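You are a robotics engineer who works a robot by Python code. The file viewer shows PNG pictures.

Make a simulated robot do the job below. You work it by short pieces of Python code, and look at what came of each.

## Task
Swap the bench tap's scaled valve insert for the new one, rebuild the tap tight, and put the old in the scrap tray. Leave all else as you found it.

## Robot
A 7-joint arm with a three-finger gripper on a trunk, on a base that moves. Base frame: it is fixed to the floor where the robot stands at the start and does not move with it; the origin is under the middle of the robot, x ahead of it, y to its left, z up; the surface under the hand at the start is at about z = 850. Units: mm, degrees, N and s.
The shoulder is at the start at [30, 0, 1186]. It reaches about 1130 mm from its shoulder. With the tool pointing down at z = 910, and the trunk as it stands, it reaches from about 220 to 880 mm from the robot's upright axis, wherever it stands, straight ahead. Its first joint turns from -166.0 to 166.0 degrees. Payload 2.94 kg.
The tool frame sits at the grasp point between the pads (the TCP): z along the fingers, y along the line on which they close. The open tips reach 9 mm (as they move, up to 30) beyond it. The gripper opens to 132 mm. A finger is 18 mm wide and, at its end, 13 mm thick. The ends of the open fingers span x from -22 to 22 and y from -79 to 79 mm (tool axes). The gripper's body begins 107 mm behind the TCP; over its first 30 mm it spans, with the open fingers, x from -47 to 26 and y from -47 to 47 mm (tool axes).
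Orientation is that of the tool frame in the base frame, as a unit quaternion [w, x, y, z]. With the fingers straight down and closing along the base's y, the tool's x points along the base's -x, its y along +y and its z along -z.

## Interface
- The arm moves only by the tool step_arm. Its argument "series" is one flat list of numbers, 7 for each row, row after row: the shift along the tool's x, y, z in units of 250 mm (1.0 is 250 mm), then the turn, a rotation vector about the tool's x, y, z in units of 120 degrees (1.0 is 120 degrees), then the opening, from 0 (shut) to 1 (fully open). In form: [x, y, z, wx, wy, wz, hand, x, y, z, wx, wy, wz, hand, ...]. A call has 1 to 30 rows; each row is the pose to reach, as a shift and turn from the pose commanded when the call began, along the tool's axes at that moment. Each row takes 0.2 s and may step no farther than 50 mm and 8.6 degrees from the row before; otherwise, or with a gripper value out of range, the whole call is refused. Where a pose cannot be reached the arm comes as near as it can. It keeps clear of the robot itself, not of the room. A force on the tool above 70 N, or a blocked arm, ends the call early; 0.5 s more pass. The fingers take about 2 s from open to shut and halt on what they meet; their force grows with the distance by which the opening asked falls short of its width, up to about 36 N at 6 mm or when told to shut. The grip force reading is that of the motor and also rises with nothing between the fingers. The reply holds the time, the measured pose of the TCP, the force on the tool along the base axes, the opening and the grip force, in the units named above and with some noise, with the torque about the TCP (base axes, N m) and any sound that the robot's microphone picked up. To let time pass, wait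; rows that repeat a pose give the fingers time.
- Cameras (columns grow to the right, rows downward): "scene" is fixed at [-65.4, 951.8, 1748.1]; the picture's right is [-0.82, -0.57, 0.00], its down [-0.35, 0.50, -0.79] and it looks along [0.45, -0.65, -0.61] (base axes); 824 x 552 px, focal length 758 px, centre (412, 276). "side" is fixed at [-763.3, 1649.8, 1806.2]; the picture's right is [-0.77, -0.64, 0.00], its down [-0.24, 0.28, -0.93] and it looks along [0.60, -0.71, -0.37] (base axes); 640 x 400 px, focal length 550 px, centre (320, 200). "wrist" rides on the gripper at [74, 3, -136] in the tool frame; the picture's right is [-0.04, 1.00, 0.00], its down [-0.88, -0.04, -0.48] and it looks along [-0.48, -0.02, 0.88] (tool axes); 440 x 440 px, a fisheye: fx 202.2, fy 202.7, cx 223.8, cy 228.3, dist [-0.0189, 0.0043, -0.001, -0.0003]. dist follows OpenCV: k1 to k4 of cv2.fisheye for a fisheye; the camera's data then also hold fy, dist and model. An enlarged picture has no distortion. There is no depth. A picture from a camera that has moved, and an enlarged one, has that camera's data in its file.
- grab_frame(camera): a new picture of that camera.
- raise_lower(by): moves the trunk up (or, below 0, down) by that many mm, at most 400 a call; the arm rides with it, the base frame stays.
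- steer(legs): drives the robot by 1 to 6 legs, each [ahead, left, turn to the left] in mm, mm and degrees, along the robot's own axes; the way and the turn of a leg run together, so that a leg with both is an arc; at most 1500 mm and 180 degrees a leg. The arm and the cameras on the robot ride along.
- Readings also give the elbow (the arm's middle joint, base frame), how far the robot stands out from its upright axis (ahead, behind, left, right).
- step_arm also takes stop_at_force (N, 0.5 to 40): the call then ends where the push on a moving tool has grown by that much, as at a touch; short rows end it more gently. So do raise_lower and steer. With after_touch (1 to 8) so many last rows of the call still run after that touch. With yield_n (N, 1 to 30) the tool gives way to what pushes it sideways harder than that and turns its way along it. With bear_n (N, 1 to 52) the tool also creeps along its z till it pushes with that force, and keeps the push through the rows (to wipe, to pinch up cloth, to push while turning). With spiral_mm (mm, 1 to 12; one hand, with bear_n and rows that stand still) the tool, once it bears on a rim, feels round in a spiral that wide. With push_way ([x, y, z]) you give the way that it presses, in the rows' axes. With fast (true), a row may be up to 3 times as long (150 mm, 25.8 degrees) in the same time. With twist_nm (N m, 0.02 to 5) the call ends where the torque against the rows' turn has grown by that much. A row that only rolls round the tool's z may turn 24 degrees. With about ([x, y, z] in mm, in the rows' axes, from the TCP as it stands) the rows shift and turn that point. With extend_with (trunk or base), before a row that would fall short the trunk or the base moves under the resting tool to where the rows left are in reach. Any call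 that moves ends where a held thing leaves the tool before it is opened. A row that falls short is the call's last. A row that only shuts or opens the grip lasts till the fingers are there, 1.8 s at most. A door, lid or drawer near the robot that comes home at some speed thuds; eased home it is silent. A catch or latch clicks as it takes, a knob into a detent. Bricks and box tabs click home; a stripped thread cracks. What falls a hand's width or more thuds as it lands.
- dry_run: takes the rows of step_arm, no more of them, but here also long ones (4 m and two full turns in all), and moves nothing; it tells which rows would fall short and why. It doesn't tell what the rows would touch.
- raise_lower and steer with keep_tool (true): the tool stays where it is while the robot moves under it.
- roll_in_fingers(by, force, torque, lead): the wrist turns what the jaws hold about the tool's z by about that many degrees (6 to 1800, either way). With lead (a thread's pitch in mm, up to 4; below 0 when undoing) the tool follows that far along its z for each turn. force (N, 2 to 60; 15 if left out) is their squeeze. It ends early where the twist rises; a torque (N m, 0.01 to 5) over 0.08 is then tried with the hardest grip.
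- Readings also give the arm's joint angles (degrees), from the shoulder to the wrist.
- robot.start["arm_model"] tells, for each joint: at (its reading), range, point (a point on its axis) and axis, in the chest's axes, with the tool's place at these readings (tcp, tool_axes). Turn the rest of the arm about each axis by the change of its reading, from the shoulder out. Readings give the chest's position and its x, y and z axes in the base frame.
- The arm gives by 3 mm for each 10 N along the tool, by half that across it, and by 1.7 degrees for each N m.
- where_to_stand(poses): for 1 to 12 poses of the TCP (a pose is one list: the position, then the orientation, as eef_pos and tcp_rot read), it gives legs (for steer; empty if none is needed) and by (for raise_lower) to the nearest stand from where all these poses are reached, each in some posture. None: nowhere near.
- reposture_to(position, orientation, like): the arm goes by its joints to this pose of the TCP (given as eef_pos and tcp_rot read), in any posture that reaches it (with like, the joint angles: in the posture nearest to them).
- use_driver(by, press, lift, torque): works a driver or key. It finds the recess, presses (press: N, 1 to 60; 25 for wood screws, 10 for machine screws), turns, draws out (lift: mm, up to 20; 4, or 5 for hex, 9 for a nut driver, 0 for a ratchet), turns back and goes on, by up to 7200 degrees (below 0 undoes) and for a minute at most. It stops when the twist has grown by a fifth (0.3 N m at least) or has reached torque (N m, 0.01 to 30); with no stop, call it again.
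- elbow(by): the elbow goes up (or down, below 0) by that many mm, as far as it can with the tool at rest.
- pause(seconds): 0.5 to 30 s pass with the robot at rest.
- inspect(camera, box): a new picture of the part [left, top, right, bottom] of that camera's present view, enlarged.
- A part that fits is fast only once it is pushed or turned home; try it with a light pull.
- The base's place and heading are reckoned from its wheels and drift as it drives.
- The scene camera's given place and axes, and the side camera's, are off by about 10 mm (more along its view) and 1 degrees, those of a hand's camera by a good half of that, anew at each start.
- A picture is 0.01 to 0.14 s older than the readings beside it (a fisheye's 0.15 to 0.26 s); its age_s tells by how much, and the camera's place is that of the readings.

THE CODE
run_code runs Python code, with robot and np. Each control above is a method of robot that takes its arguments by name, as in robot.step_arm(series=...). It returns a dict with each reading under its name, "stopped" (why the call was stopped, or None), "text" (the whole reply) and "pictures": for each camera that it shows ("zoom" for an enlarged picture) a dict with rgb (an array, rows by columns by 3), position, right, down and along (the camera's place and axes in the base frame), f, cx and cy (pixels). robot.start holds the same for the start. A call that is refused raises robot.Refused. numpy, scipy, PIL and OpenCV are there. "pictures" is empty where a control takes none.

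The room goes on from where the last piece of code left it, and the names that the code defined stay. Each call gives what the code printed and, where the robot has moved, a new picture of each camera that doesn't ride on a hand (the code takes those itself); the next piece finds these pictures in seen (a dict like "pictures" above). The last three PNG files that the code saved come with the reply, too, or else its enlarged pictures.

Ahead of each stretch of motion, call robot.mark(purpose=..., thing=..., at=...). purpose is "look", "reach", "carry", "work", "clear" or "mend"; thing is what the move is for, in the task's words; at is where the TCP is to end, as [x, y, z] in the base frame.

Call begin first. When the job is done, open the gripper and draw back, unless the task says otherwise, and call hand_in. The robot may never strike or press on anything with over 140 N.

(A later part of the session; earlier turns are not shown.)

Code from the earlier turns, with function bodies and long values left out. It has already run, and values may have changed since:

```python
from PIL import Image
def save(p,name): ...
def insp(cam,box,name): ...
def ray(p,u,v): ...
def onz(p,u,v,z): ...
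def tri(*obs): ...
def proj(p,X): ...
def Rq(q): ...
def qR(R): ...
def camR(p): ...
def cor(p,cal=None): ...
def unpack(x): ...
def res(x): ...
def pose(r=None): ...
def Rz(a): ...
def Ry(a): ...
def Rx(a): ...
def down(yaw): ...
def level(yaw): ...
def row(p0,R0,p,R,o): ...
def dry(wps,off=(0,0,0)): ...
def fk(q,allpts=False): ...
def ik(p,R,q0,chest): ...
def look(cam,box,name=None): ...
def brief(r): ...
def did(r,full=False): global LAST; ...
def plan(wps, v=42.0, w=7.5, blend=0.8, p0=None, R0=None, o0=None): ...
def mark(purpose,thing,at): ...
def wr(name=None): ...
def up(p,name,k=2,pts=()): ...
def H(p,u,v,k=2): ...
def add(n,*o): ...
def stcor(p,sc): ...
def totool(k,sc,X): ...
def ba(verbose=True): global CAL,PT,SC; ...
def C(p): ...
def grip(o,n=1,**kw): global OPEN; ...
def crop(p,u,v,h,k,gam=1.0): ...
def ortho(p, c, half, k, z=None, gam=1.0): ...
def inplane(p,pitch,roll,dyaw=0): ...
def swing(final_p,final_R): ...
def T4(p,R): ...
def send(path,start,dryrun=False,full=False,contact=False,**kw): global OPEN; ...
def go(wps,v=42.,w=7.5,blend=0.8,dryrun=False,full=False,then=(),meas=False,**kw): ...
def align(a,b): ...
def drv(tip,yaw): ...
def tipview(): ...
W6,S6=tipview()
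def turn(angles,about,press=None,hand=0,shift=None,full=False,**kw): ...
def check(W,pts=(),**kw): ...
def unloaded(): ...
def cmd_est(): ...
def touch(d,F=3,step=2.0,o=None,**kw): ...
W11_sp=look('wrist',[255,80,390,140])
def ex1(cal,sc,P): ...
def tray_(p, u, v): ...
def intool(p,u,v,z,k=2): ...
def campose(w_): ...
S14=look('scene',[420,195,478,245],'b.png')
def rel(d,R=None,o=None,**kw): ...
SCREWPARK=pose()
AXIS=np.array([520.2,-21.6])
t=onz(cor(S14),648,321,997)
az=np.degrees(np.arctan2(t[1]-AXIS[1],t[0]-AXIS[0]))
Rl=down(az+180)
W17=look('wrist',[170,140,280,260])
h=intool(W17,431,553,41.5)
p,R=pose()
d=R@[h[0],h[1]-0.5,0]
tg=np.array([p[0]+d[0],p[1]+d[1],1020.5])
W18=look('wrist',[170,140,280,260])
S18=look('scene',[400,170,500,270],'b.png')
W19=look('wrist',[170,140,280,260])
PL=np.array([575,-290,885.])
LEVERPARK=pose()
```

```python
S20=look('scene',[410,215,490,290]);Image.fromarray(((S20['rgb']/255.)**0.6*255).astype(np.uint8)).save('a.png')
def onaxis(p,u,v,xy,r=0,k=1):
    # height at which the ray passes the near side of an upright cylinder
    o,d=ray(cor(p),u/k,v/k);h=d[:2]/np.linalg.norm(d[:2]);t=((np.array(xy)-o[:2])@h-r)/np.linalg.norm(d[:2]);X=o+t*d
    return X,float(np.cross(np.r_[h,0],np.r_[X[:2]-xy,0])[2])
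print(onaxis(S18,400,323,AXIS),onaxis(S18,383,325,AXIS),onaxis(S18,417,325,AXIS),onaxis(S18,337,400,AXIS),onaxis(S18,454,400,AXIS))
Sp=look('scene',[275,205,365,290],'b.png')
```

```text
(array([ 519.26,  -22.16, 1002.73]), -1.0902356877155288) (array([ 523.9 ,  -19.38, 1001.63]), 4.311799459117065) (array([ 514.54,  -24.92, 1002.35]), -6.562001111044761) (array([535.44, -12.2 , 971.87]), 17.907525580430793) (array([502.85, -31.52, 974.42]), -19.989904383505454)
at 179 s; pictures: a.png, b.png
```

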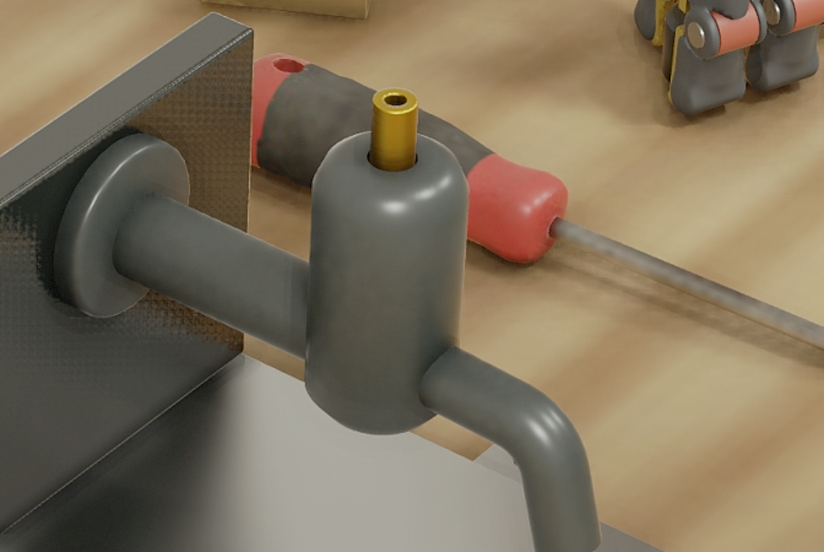

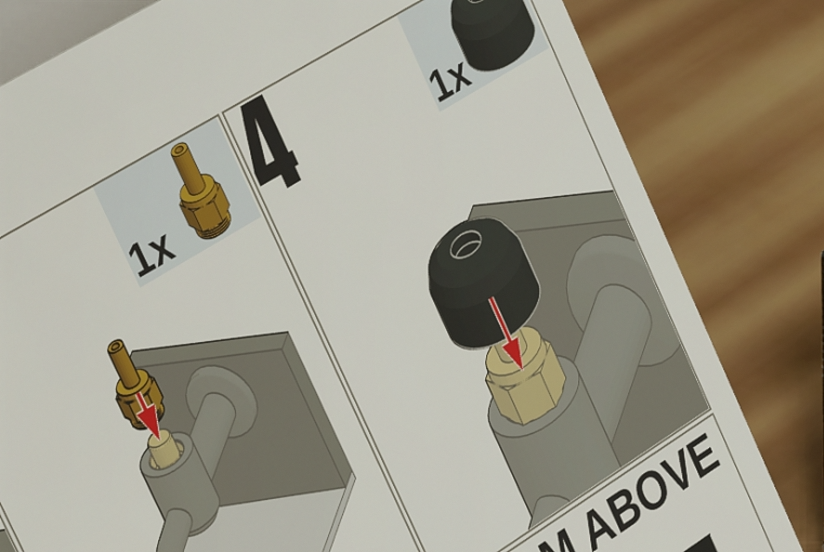

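```python
mark('clear','tap lever',LEVERPARK[0]+[0,0,40])
grip(38)
p,R=pose();AXIS=np.array([519.7,-22.2]);Rc=down(20)
mark('reach','tap cover',[*AXIS,991])
go([(p+[0,0,50],R,38),((560,-200,1030),down(48),46),((528,-55,1068),Rc,52),((*AXIS,1055),Rc,52),((*AXIS,1022),Rc,52,25)])
W21=look('wrist',[170,150,280,260]);up(W21,'a.png')
S21=look('scene',[460,190,530,245],'b.png')
```

```text
t 180.3 pos [575.7, -290.3, 882.8] q [-0.001, -0.534, 0.845, 0.0] F [0.1, -0.5, -0.9] T [-0.01, 0.01, -0.01] open 37.5 grip 0.1 stop None
   joints [9.9, 18.7, 38.3, 92.0, 0.2, 30.8, -74.2]
13 rows
t 184.1 pos [518.9, -22.5, 1022.0] q [0.004, -0.173, 0.985, 0.001] F [-0.1, 0.6, -0.2] T [0.0, 0.01, 0.01] open 52.3 grip 0.1 stop None
   joints [-20.3, 4.1, 32.7, 99.7, 0.2, 42.9, 0.5]
   err [-0.8 -0.3  0. ] [ 0.19 -0.43 -0.08]
at 184 s; pictures: scene, side, a.png, b.png
```

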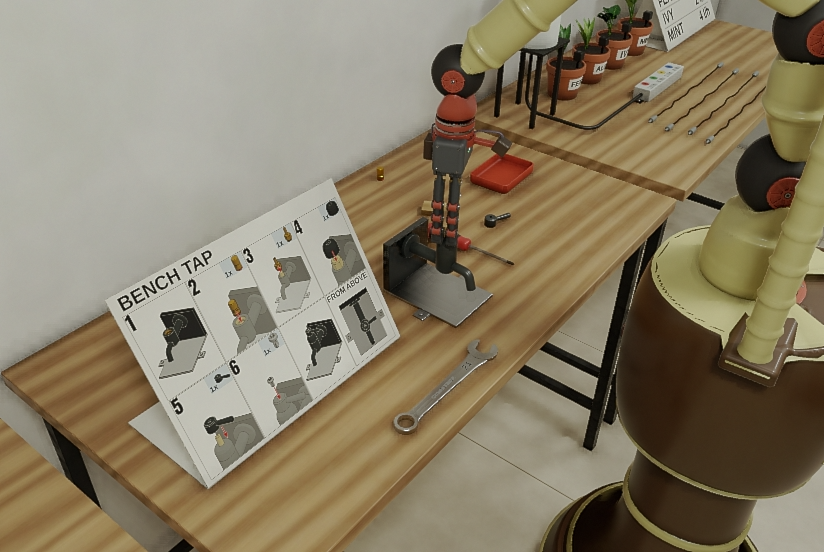

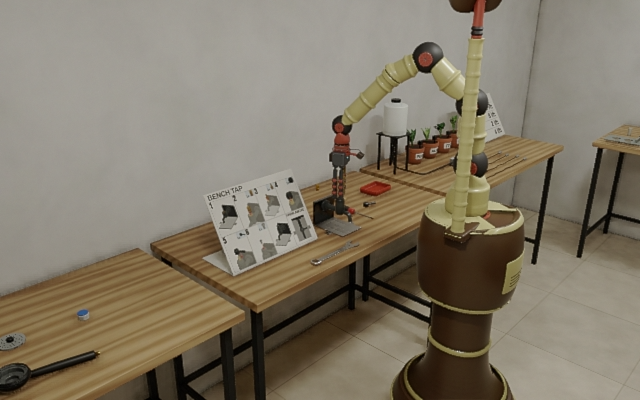

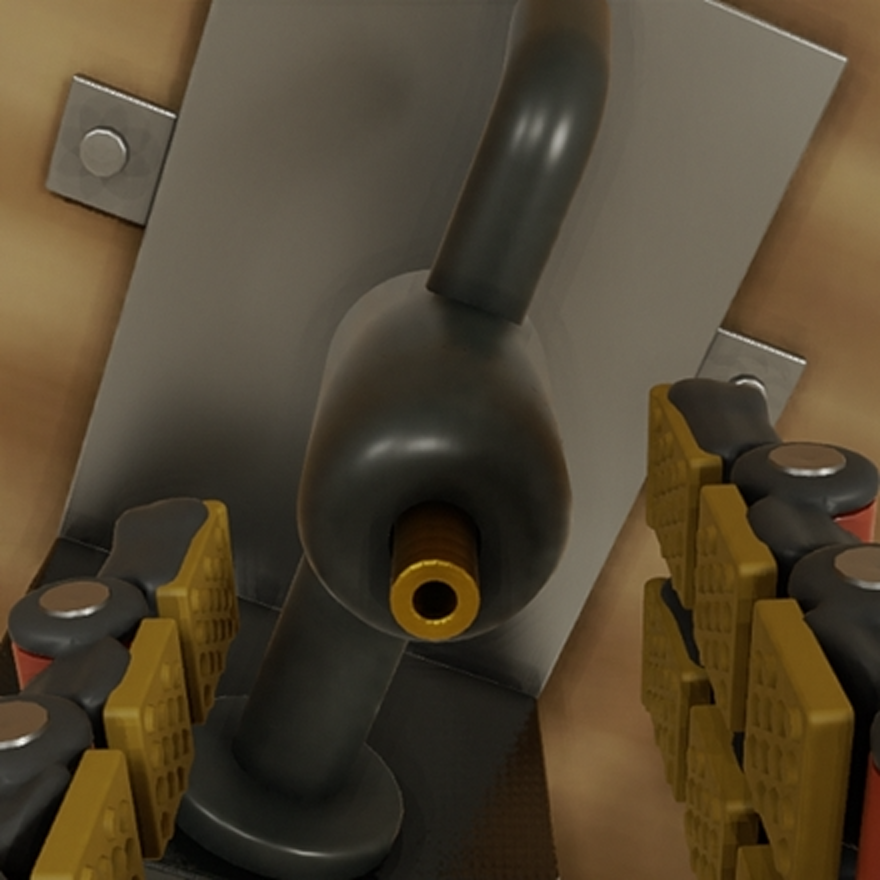

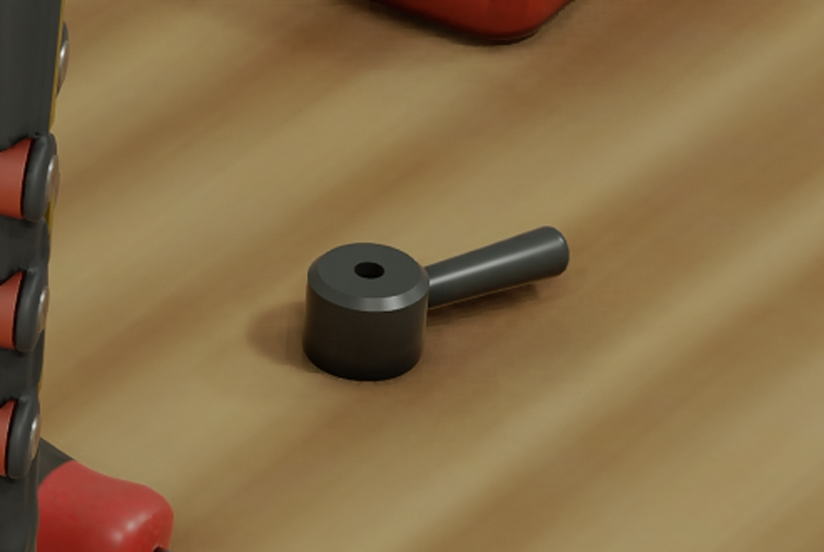

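```python
h=intool(W21,435,600,19.5);print(h)
p,R=pose();d=R@[h[0],h[1]-0.5,0];tg=np.array([p[0]+d[0],p[1]+d[1],992])
go([(tg,R,46)],v=16,blend=0.5,meas=True,then=[0])
COVER0=pose()
W22=look('wrist',[170,150,280,260]);up(W22,'a.png')
mark('carry','tap cover',tg+[0,0,60])
r=touch([0,0,60],14,5,o=0)
S22=look('scene',[410,200,490,275],'b.png')
```

```text
[-0.73  0.24 19.5 ]
5 rows
t 185.9 pos [521.2, -23.6, 992.9] q [0.001, -0.173, 0.985, 0.001] F [-0.3, 0.6, 0.0] T [-0.05, -0.03, 0.0] open 36.6 grip 33.0 stop None
   joints [-20.4, 6.2, 34.2, 99.3, 0.0, 39.9, 0.7]
   err [ 1.53 -1.1   0.9 ] [-0.06  0.34  0.  ]
t 188.7 pos [520.7, -23.6, 1053.4] q [0.002, -0.174, 0.985, 0.0] F [-0.5, 0.0, 1.2] T [0.02, -0.01, 0.02] open 36.6 grip 35.3 stop None
   joints [-20.3, 2.5, 30.8, 99.4, 0.0, 46.9, 0.6]
at 189 s; pictures: scene, side, a.png, b.png
```

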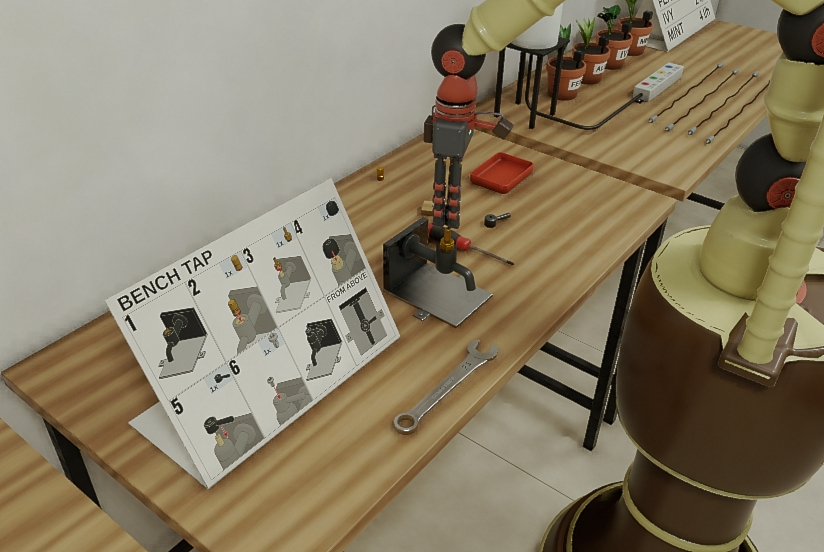

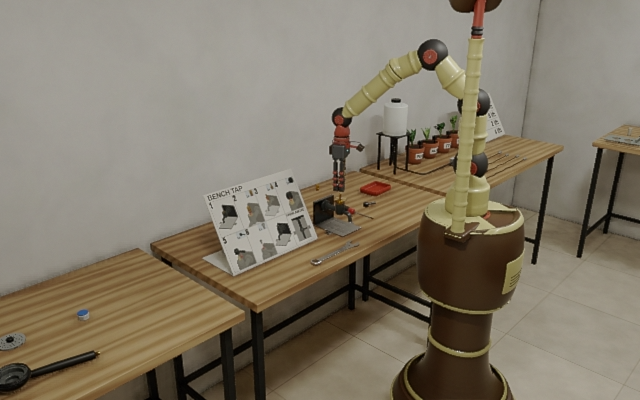

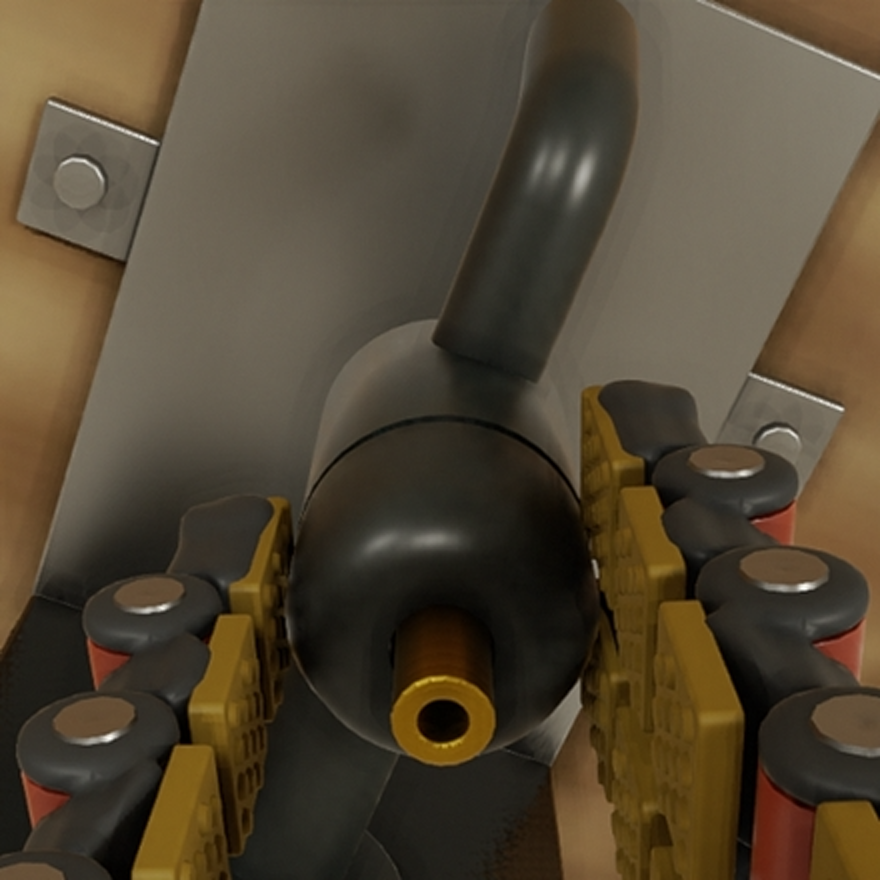

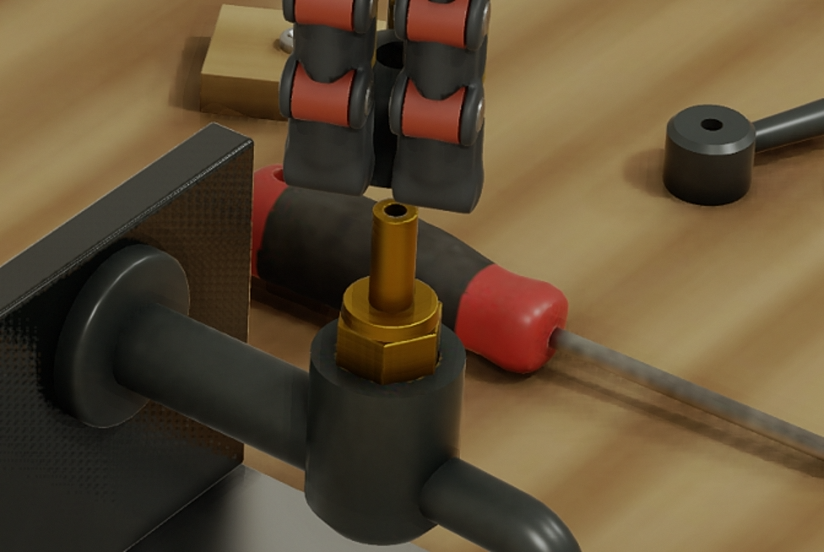

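```python
PC=np.array([490,-285,884.]);Rcp=down(0)
mark('carry','tap cover',PC)
go([((505,-120,1048),down(14),0),((490,-275,960),Rcp,0),(PC+[0,0,40],Rcp,0),(PC+[0,0,8],Rcp,0,20)])
r=touch([0,0,-14],3,2,o=0)
COVERPARK=pose()
S23=look('scene',[410,215,490,290],'a.png')
D23=look('side',[310,185,370,225],'b.png')
```

```text
12 rows
t 192.0 pos [487.7, -281.7, 890.3] q [-0.002, 0.0, 1.0, 0.002] F [0.7, 0.7, -0.8] T [-0.01, -0.03, 0.01] open 36.6 grip 35.7 stop None
   joints [11.0, 8.3, 42.5, 104.0, 0.5, 25.2, -11.1]
   err [-2.3  3.3 -1.7] [0.23 0.23 0.  ]
time_s: 193.8
eef_pos: [488.9, -282.8, 881.8]
tcp_rot: [-0.002, 0.0, 1.0, 0.002]
force: [-0.9, 0.2, -0.5]
torque: [0.04, 0.02, -0.01]
opening: 36.6
finger_force: 35.9
joint angles: [11.0, 9.3, 43.0, 103.5, 0.6, 24.3, -11.2]
elbow: [281.7, -248.2, 1509.9]
joints allow a turn about the tool's z of: [180.0, -160.0]
trunk travel left (down, up): [-251.0, 289.0]
robot x, y, heading: [17.8, -200.2, 0.4]
stands out: [530.0, 277.0, 270.0, 270.0]
chest position: [23.2, -201.6, 1185.2]
chest axes: [[1.0, 0.005, -0.0041], [-0.005, 1.0, -0.0002], [0.0041, 0.0002, 1.0]]
stopped in row 6: the force on the tool changed by as much as was asked; the commanded pose now lies on the row's line, as far along as the tool got
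at 194 s; pictures: scene, side, a.png, b.png
```

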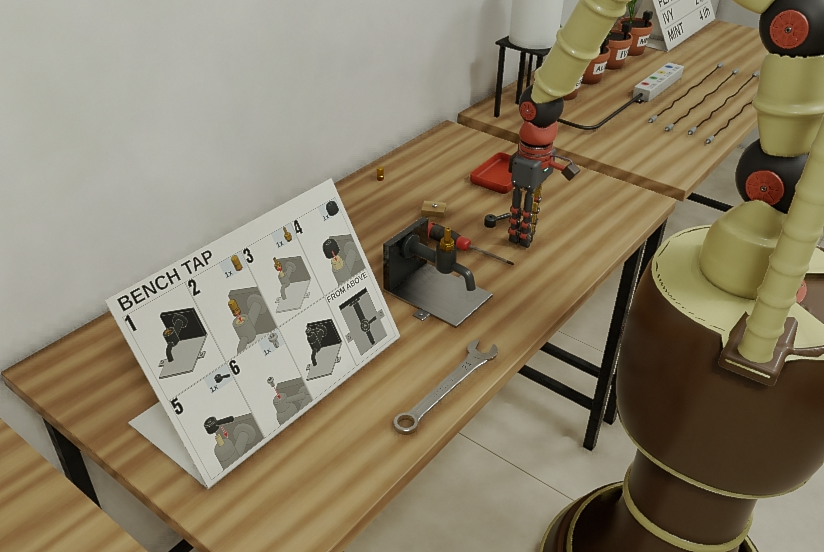

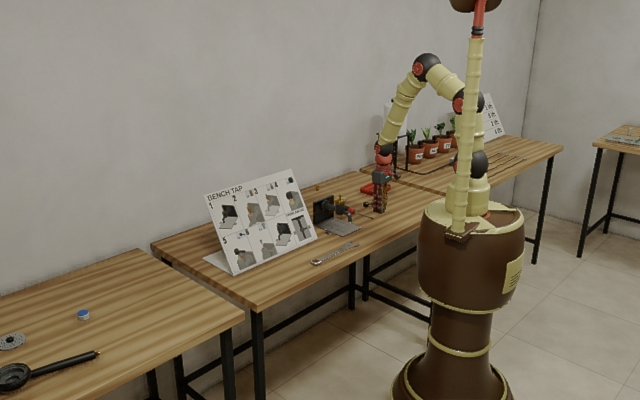

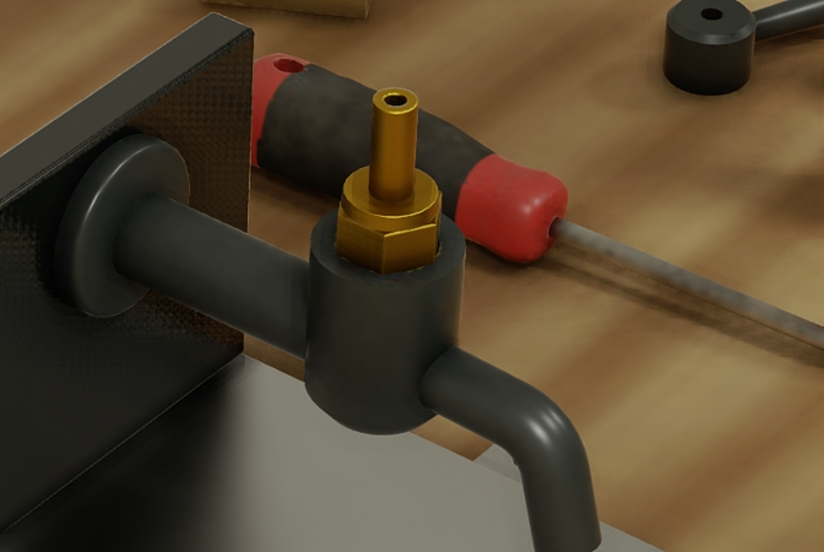

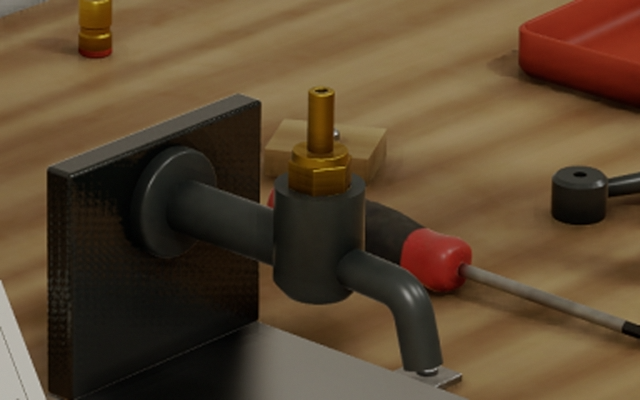

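```python
AXS=np.array([519.2,-22.3])
def oncyl(p,u,v,xy,r,k=1):
    o,d=ray(cor(p),u/k,v/k);a=d[:2]@d[:2];b=(o[:2]-xy)@d[:2];c=(o[:2]-xy)@(o[:2]-xy)-r*r
    t=(-b-np.sqrt(max(b*b-a*c,0)))/a;X=o+t*d;return X,np.degrees(np.arctan2(X[1]-xy[1],X[0]-xy[0])).round(1)
print('top',onaxis(S23,395,99,AXS),'collar',onaxis(S23,391,192,AXS))
for uv in [(385,234),(383,273),(437,223),(434,261),(340,215),(336,250)]: print(oncyl(S23,*uv,AXS,13.8))
print('body rim',oncyl(S23,385,287,AXS,19))
Sr=look('scene',[375,395,445,445],'b.png')
Sj=look('scene',[430,330,510,400],'c.png')
ring=PT['ring']
A=ortho(cor(Sr),ring,24,12);B=ortho(cor(S23),np.r_[AXS,968],24,12)
Image.fromarray(np.hstack([A,B])).save('a.png')
```

```text
top (array([ 519.53,  -22.1 , 1002.81]), 0.3824935139291459) collar (array([519.25, -22.27, 975.88]), 0.061634293831671225)
(array([512.96,  -9.99, 972.84]), np.float64(116.9))
(array([512.92, -10.01, 961.36]), np.float64(117.1))
(array([505.42, -21.6 , 972.72]), np.float64(177.1))
(array([505.43, -21.35, 961.65]), np.float64(176.0))
(array([526.2 , -10.41, 972.82]), np.float64(59.5))
(array([527.24, -11.09, 961.69]), np.float64(54.3))
body rim (array([509.66,  -5.87, 960.91]), np.float64(120.1))
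at 194 s; pictures: b.png, c.png, a.png
```

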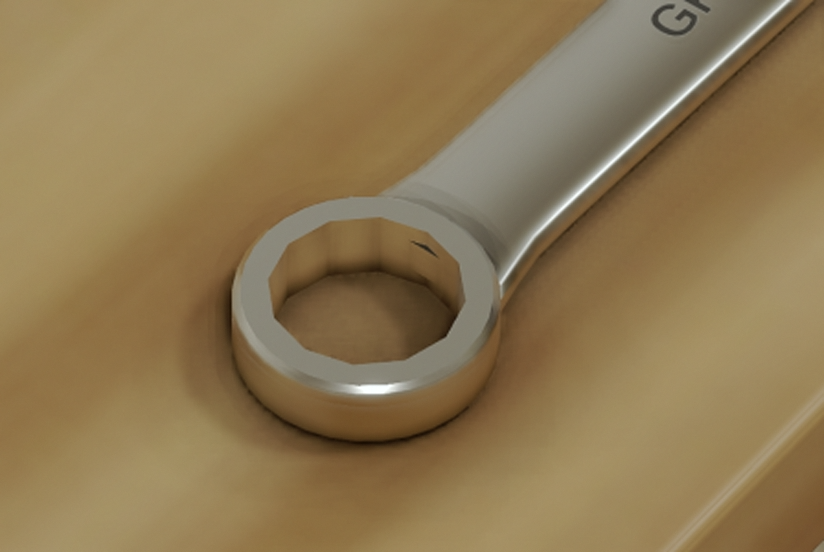

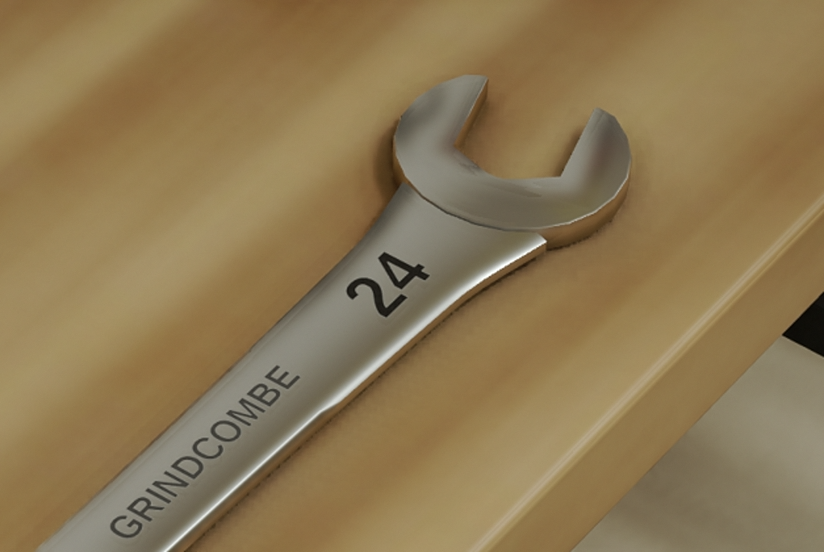

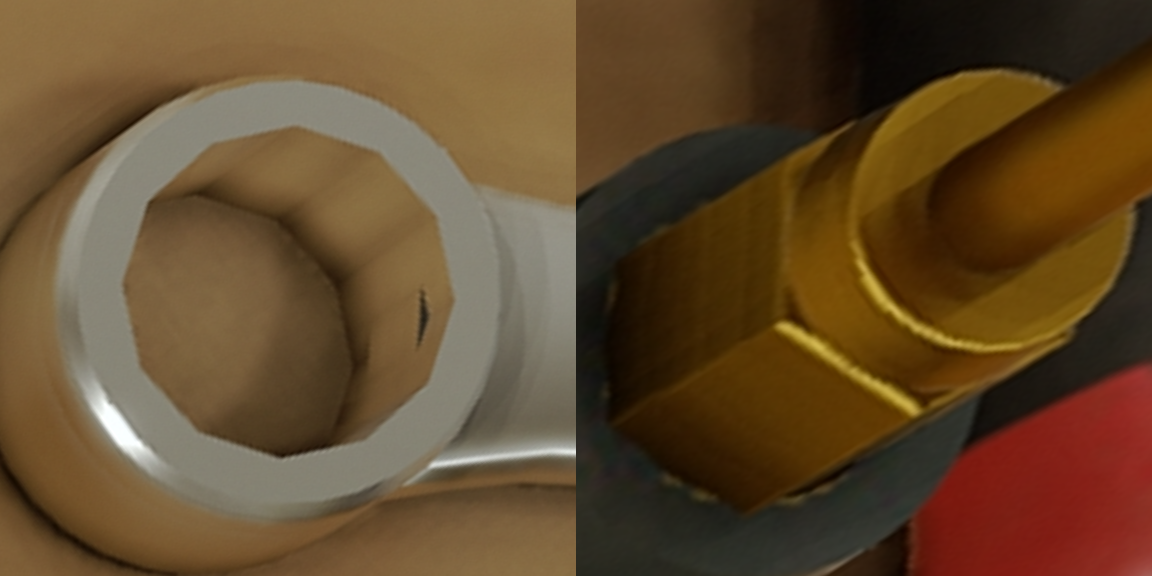

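```python
Sa=look('scene',[375,335,512,440])
cc=np.array([390,165,854.5])
A=ortho(cor(Sa),cc,145,5)[525:925];B=ortho(C(W11_sp),cc,145,5)[525:925]
Image.fromarray(np.vstack([A,B])).save('a.png')
cj=np.array([388,62,854.3])
A=ortho(cor(Sj),cj,32,10);B=ortho(C(W11_sp),cj,32,10)
Image.fromarray(np.hstack([A,B])).save('b.png')
```

```text
at 194 s; pictures: a.png, b.png
```

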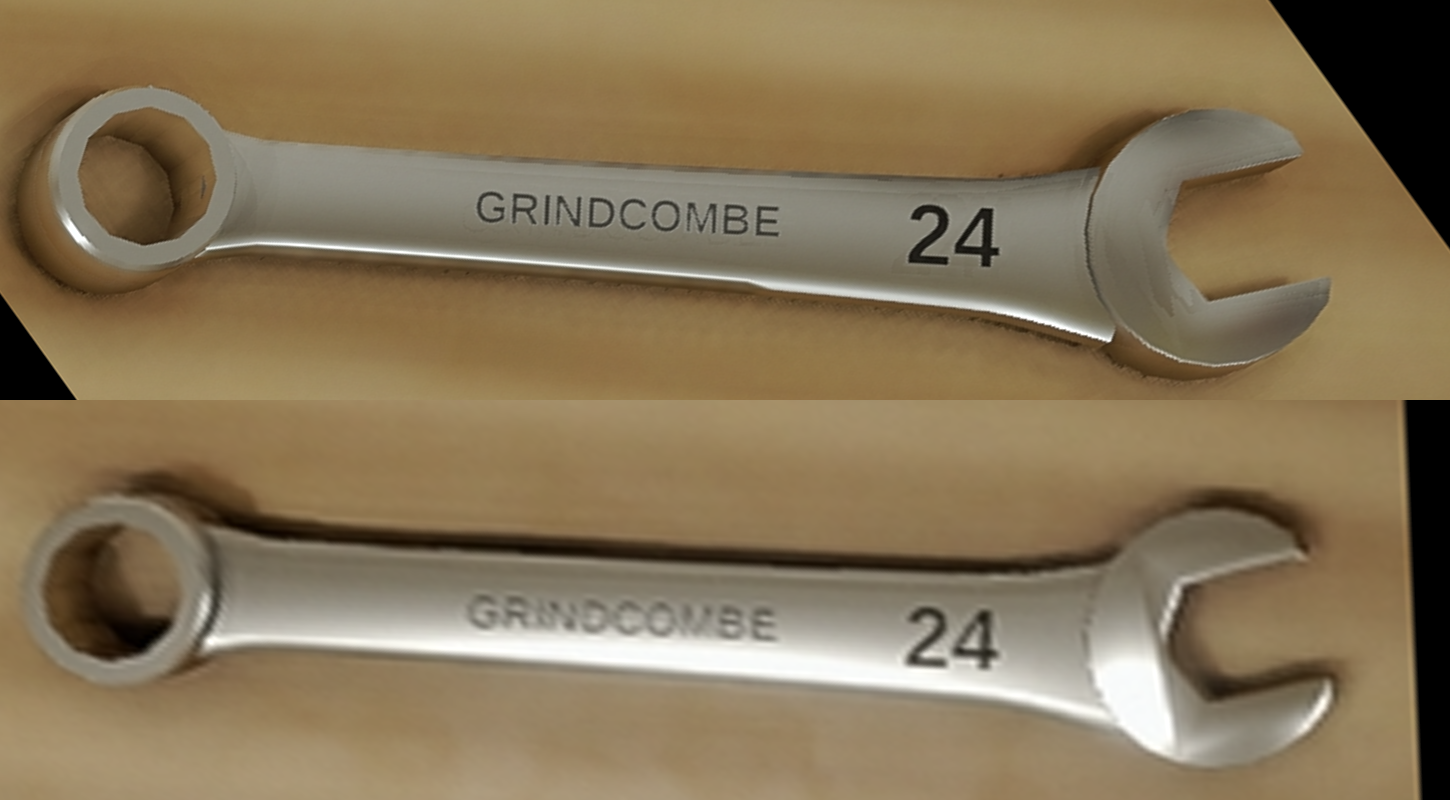

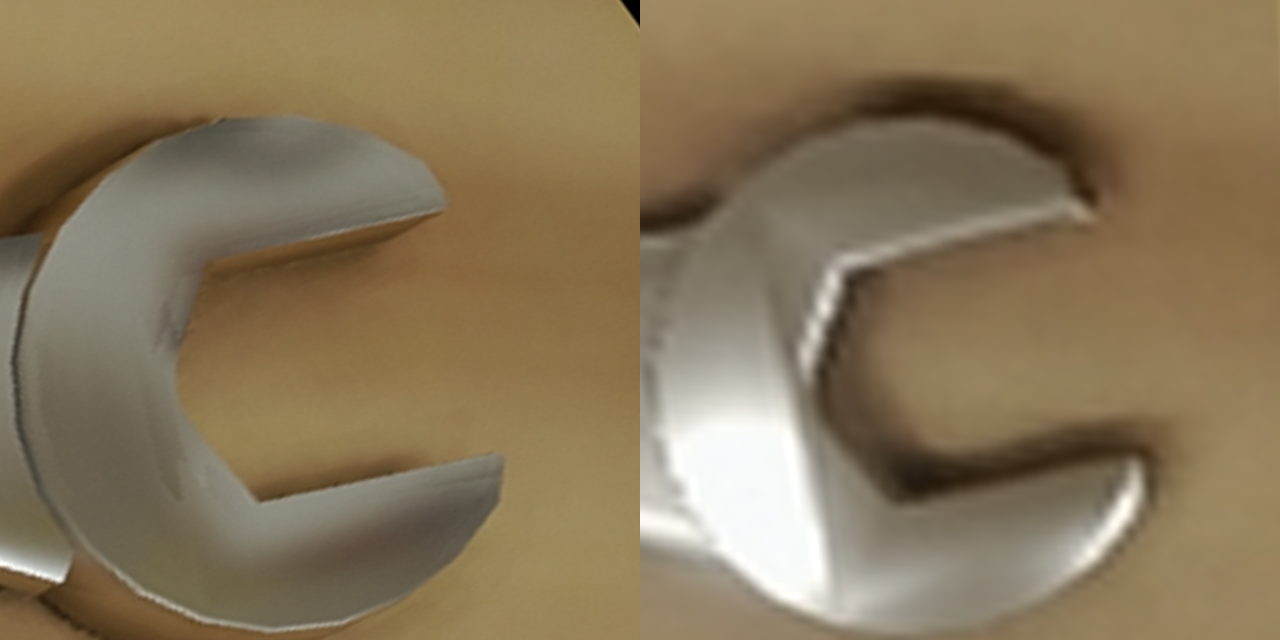

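```python
mark('clear','tap cover',COVERPARK[0]+[0,0,50])
grip(50)
p,R=pose();Rs=down(86.5);PS=np.array([390.6,228,879.5])
mark('reach','spanner',PS)
W=[(p+[0,0,55],R,50),((430,-170,1010),down(20),46),((395,40,1010),down(58),40),(PS+[0,-25,85],Rs,38),(PS+[0,0,50],Rs,38),(PS+[0,0,20],Rs,38,22)]
go(W)
W24=look('wrist',[170,130,280,260]);up(W24,'a.png')
W24j=look('wrist',[180,25,260,110]);up(W24j,'b.png')
S24=look('scene',[470,195,550,260],'c.png')
```

```text
t 194.6 pos [488.5, -282.3, 881.3] q [-0.003, 0.0, 1.0, 0.002] F [-0.5, 0.1, 0.2] T [0.0, 0.0, 0.0] open 50.5 grip 0.0 stop None
   joints [10.9, 9.3, 43.0, 103.5, 0.5, 24.3, -11.1]
19 rows
t 199.4 pos [392.8, 227.1, 897.0] q [0.0, -0.684, 0.729, -0.003] F [0.0, 0.1, -0.2] T [0.02, -0.01, 0.0] open 38.9 grip 0.1 stop None
   joints [-51.1, 18.9, 36.7, 90.8, -0.6, 33.3, -34.5]
   err [ 2.2 -0.9 -2.5] [-0.25 -0.24 -0.15]
at 199 s; pictures: scene, side, a.png, b.png, c.png
```

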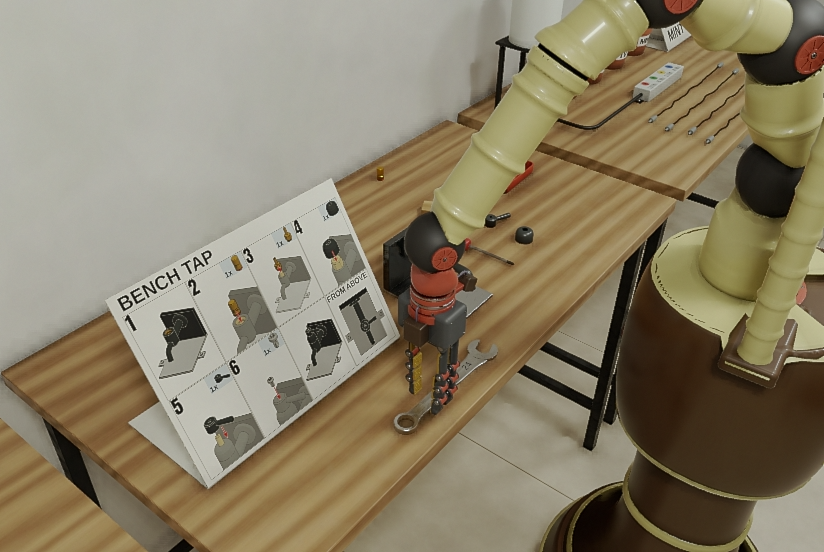

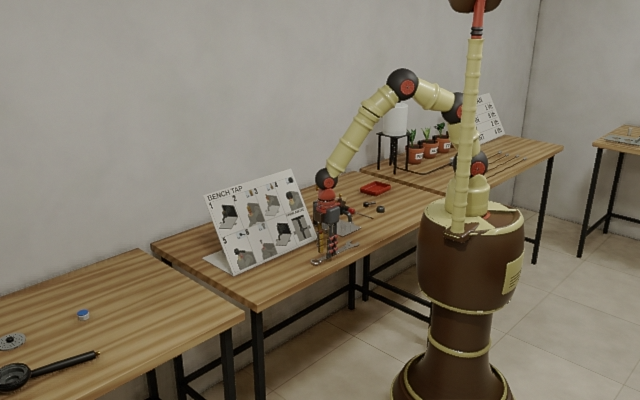

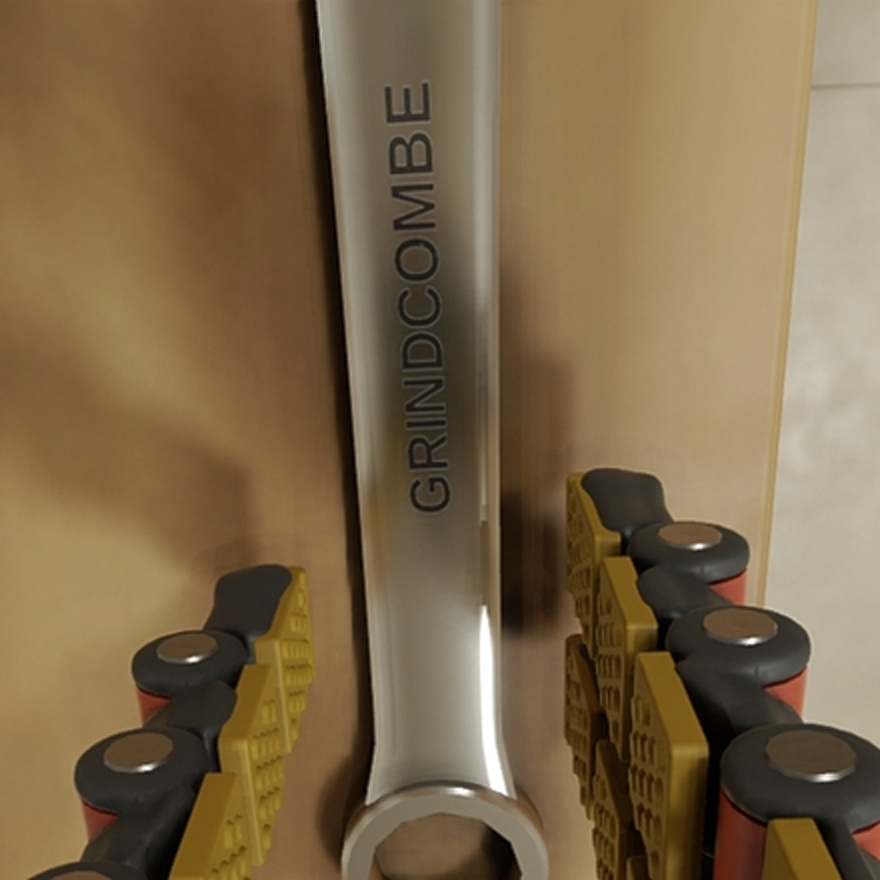

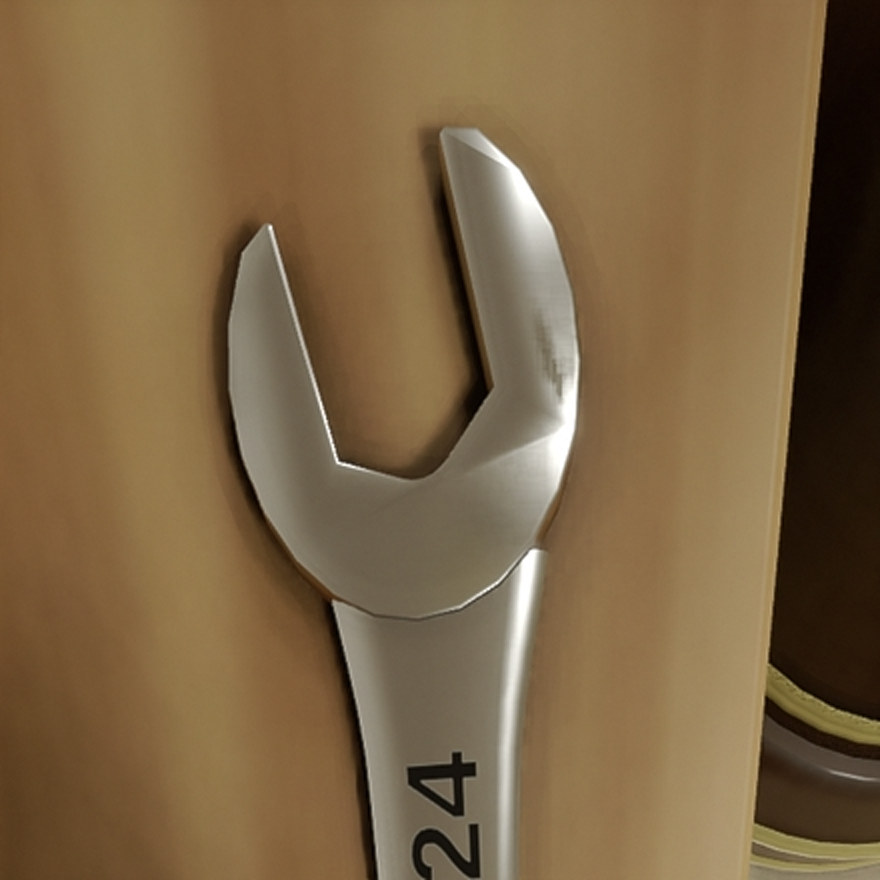

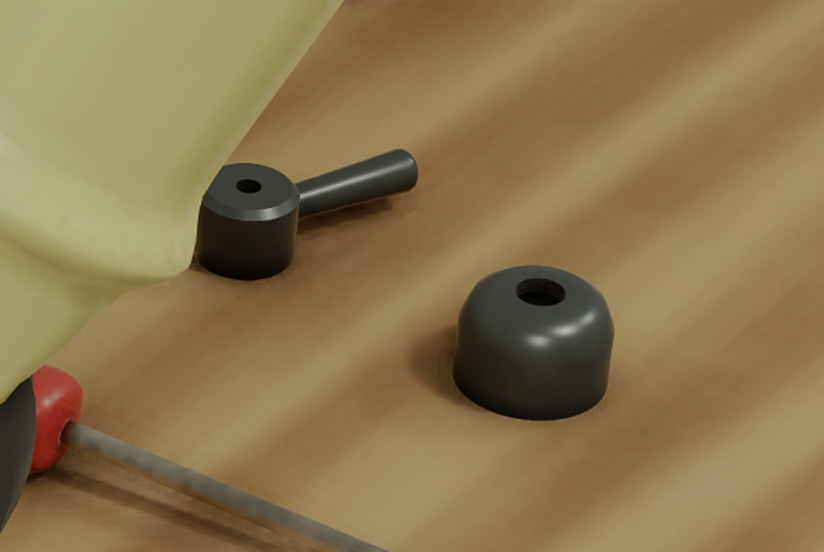

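```python
a=intool(W24,364,600,42);b=intool(W24,500,600,42);c=intool(W24,322,60,43);d=intool(W24,500,60,43);print(a,b,c,d,(a+b)/2,(c+d)/2)
for uv in [(338,461),(493,387),(269,226),(442,131),(415,479)]: print(intool(W24j,*uv,42.6))
p,R=pose();dy=(a+b)[1]/2-0.5
go([(p+R@[0,dy,0]+[0,0,-12],R,32)],v=10,blend=0.4,meas=True)
r=touch([0,0,-10],3,1.7)
```

```text
[ -2.06 -11.65  42.  ] [-2.84 10.84 42.  ] [ 78.04 -12.36  43.  ] [77.12 11.83 43.  ] [-2.45 -0.41 42.  ] [77.58 -0.26 43.  ]
[155.33 -14.52  42.6 ]
[162.09   9.32  42.6 ]
[178.83 -21.69  42.6 ]
[186.13   3.    42.6 ]
[152.91  -2.9   42.6 ]
3 rows
t 200.6 pos [393.1, 226.8, 886.6] q [0.001, -0.685, 0.729, -0.004] F [-0.4, -0.2, -0.2] T [0.0, -0.01, -0.03] open 32.1 grip 0.0 stop None
   joints [-51.1, 19.8, 37.3, 90.4, -0.9, 31.9, -34.4]
   err [-0.6  -0.24  1.6 ] [-0.01 -0.16  0.08]
time_s: 202.3
eef_pos: [392.9, 227.1, 880.2]
tcp_rot: [0.001, -0.685, 0.729, -0.004]
force: [-0.3, -0.3, 1.1]
torque: [0.02, -0.02, -0.02]
opening: 32.1
finger_force: 0.2
joint angles: [-51.0, 20.4, 37.5, 90.1, -0.8, 31.4, -34.5]
elbow: [231.8, 24.7, 1481.4]
joints allow a turn about the tool's z of: [200.0, -130.0]
trunk travel left (down, up): [-251.0, 289.0]
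robot x, y, heading: [17.8, -200.2, 0.4]
stands out: [441.0, 277.0, 494.0, 270.0]
chest position: [21.6, -196.7, 1185.9]
chest axes: [[1.0, 0.005, -0.0034], [-0.005, 1.0, -0.0044], [0.0033, 0.0044, 1.0]]
stopped in row 6: the force on the tool changed by as much as was asked; the commanded pose now lies on the row's line, as far along as the tool got
at 202 s; pictures: scene, side
```

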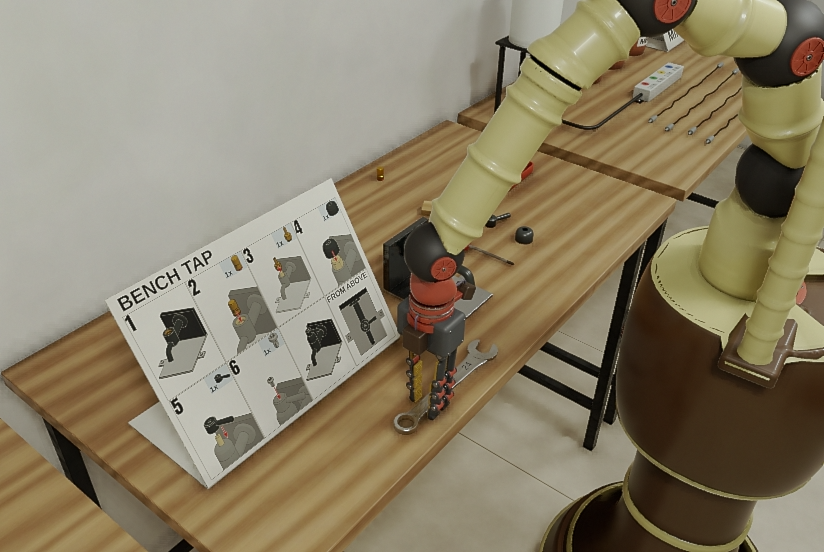

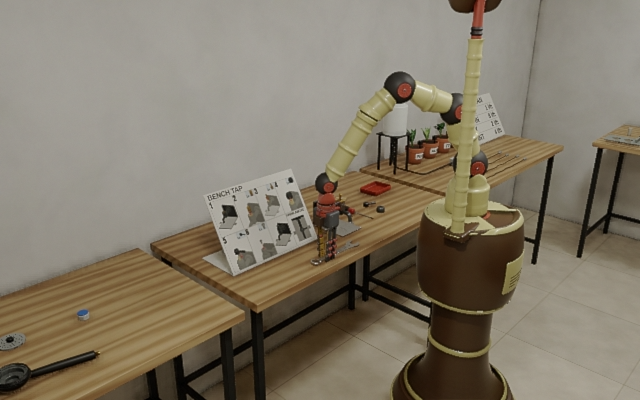

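```python
grip(0);SPAN0=pose()
W25j=look('wrist',[180,15,260,100]);up(W25j,'c.png')
JAW=np.array([166.6,-4.3,28.8]);JA=15.9
def span(baz,back=0,z=967.,c=None):
    # baz: azimuth from the hexagon into the jaw's throat
    R=down(baz-JA);c=AXS if c is None else c
    return np.array([c[0]+back*np.cos(np.radians(baz)),c[1]+back*np.sin(np.radians(baz)),z])-R@JAW,R
p,R=pose();pp,Rp=span(116.7,42);print(pp)
mark('carry','spanner',pp)
go([(p+[0,0,40],R,0,22),(span(114,75,962)[0],span(114)[1],0,32),(pp,Rp,0,18)])
W26=look('wrist',[175,12,265,90]);up(W26,'a.png')
S26=look('scene',[400,215,490,300],'b.png')
```

```text
t 203.5 pos [392.9, 227.3, 880.2] q [0.002, -0.684, 0.73, -0.004] F [-0.2, -0.5, 0.6] T [-0.02, -0.05, -0.09] open 22.5 grip 35.8 stop None
   joints [-51.0, 20.5, 37.5, 90.0, -0.9, 31.5, -34.3]
[464.89 178.06 995.8 ]
10 rows
t 205.9 pos [467.0, 178.8, 995.8] q [0.0, 0.769, -0.639, -0.001] F [-0.1, -0.5, -1.8] T [0.17, 0.04, -0.01] open 22.5 grip 35.6 stop None
   joints [-41.9, 13.3, 31.6, 90.7, 0.3, 44.0, -58.6]
   err [2.11 0.74 0.  ] [ 0.07  0.09 -0.25]
at 206 s; pictures: scene, side, c.png, a.png, b.png
```

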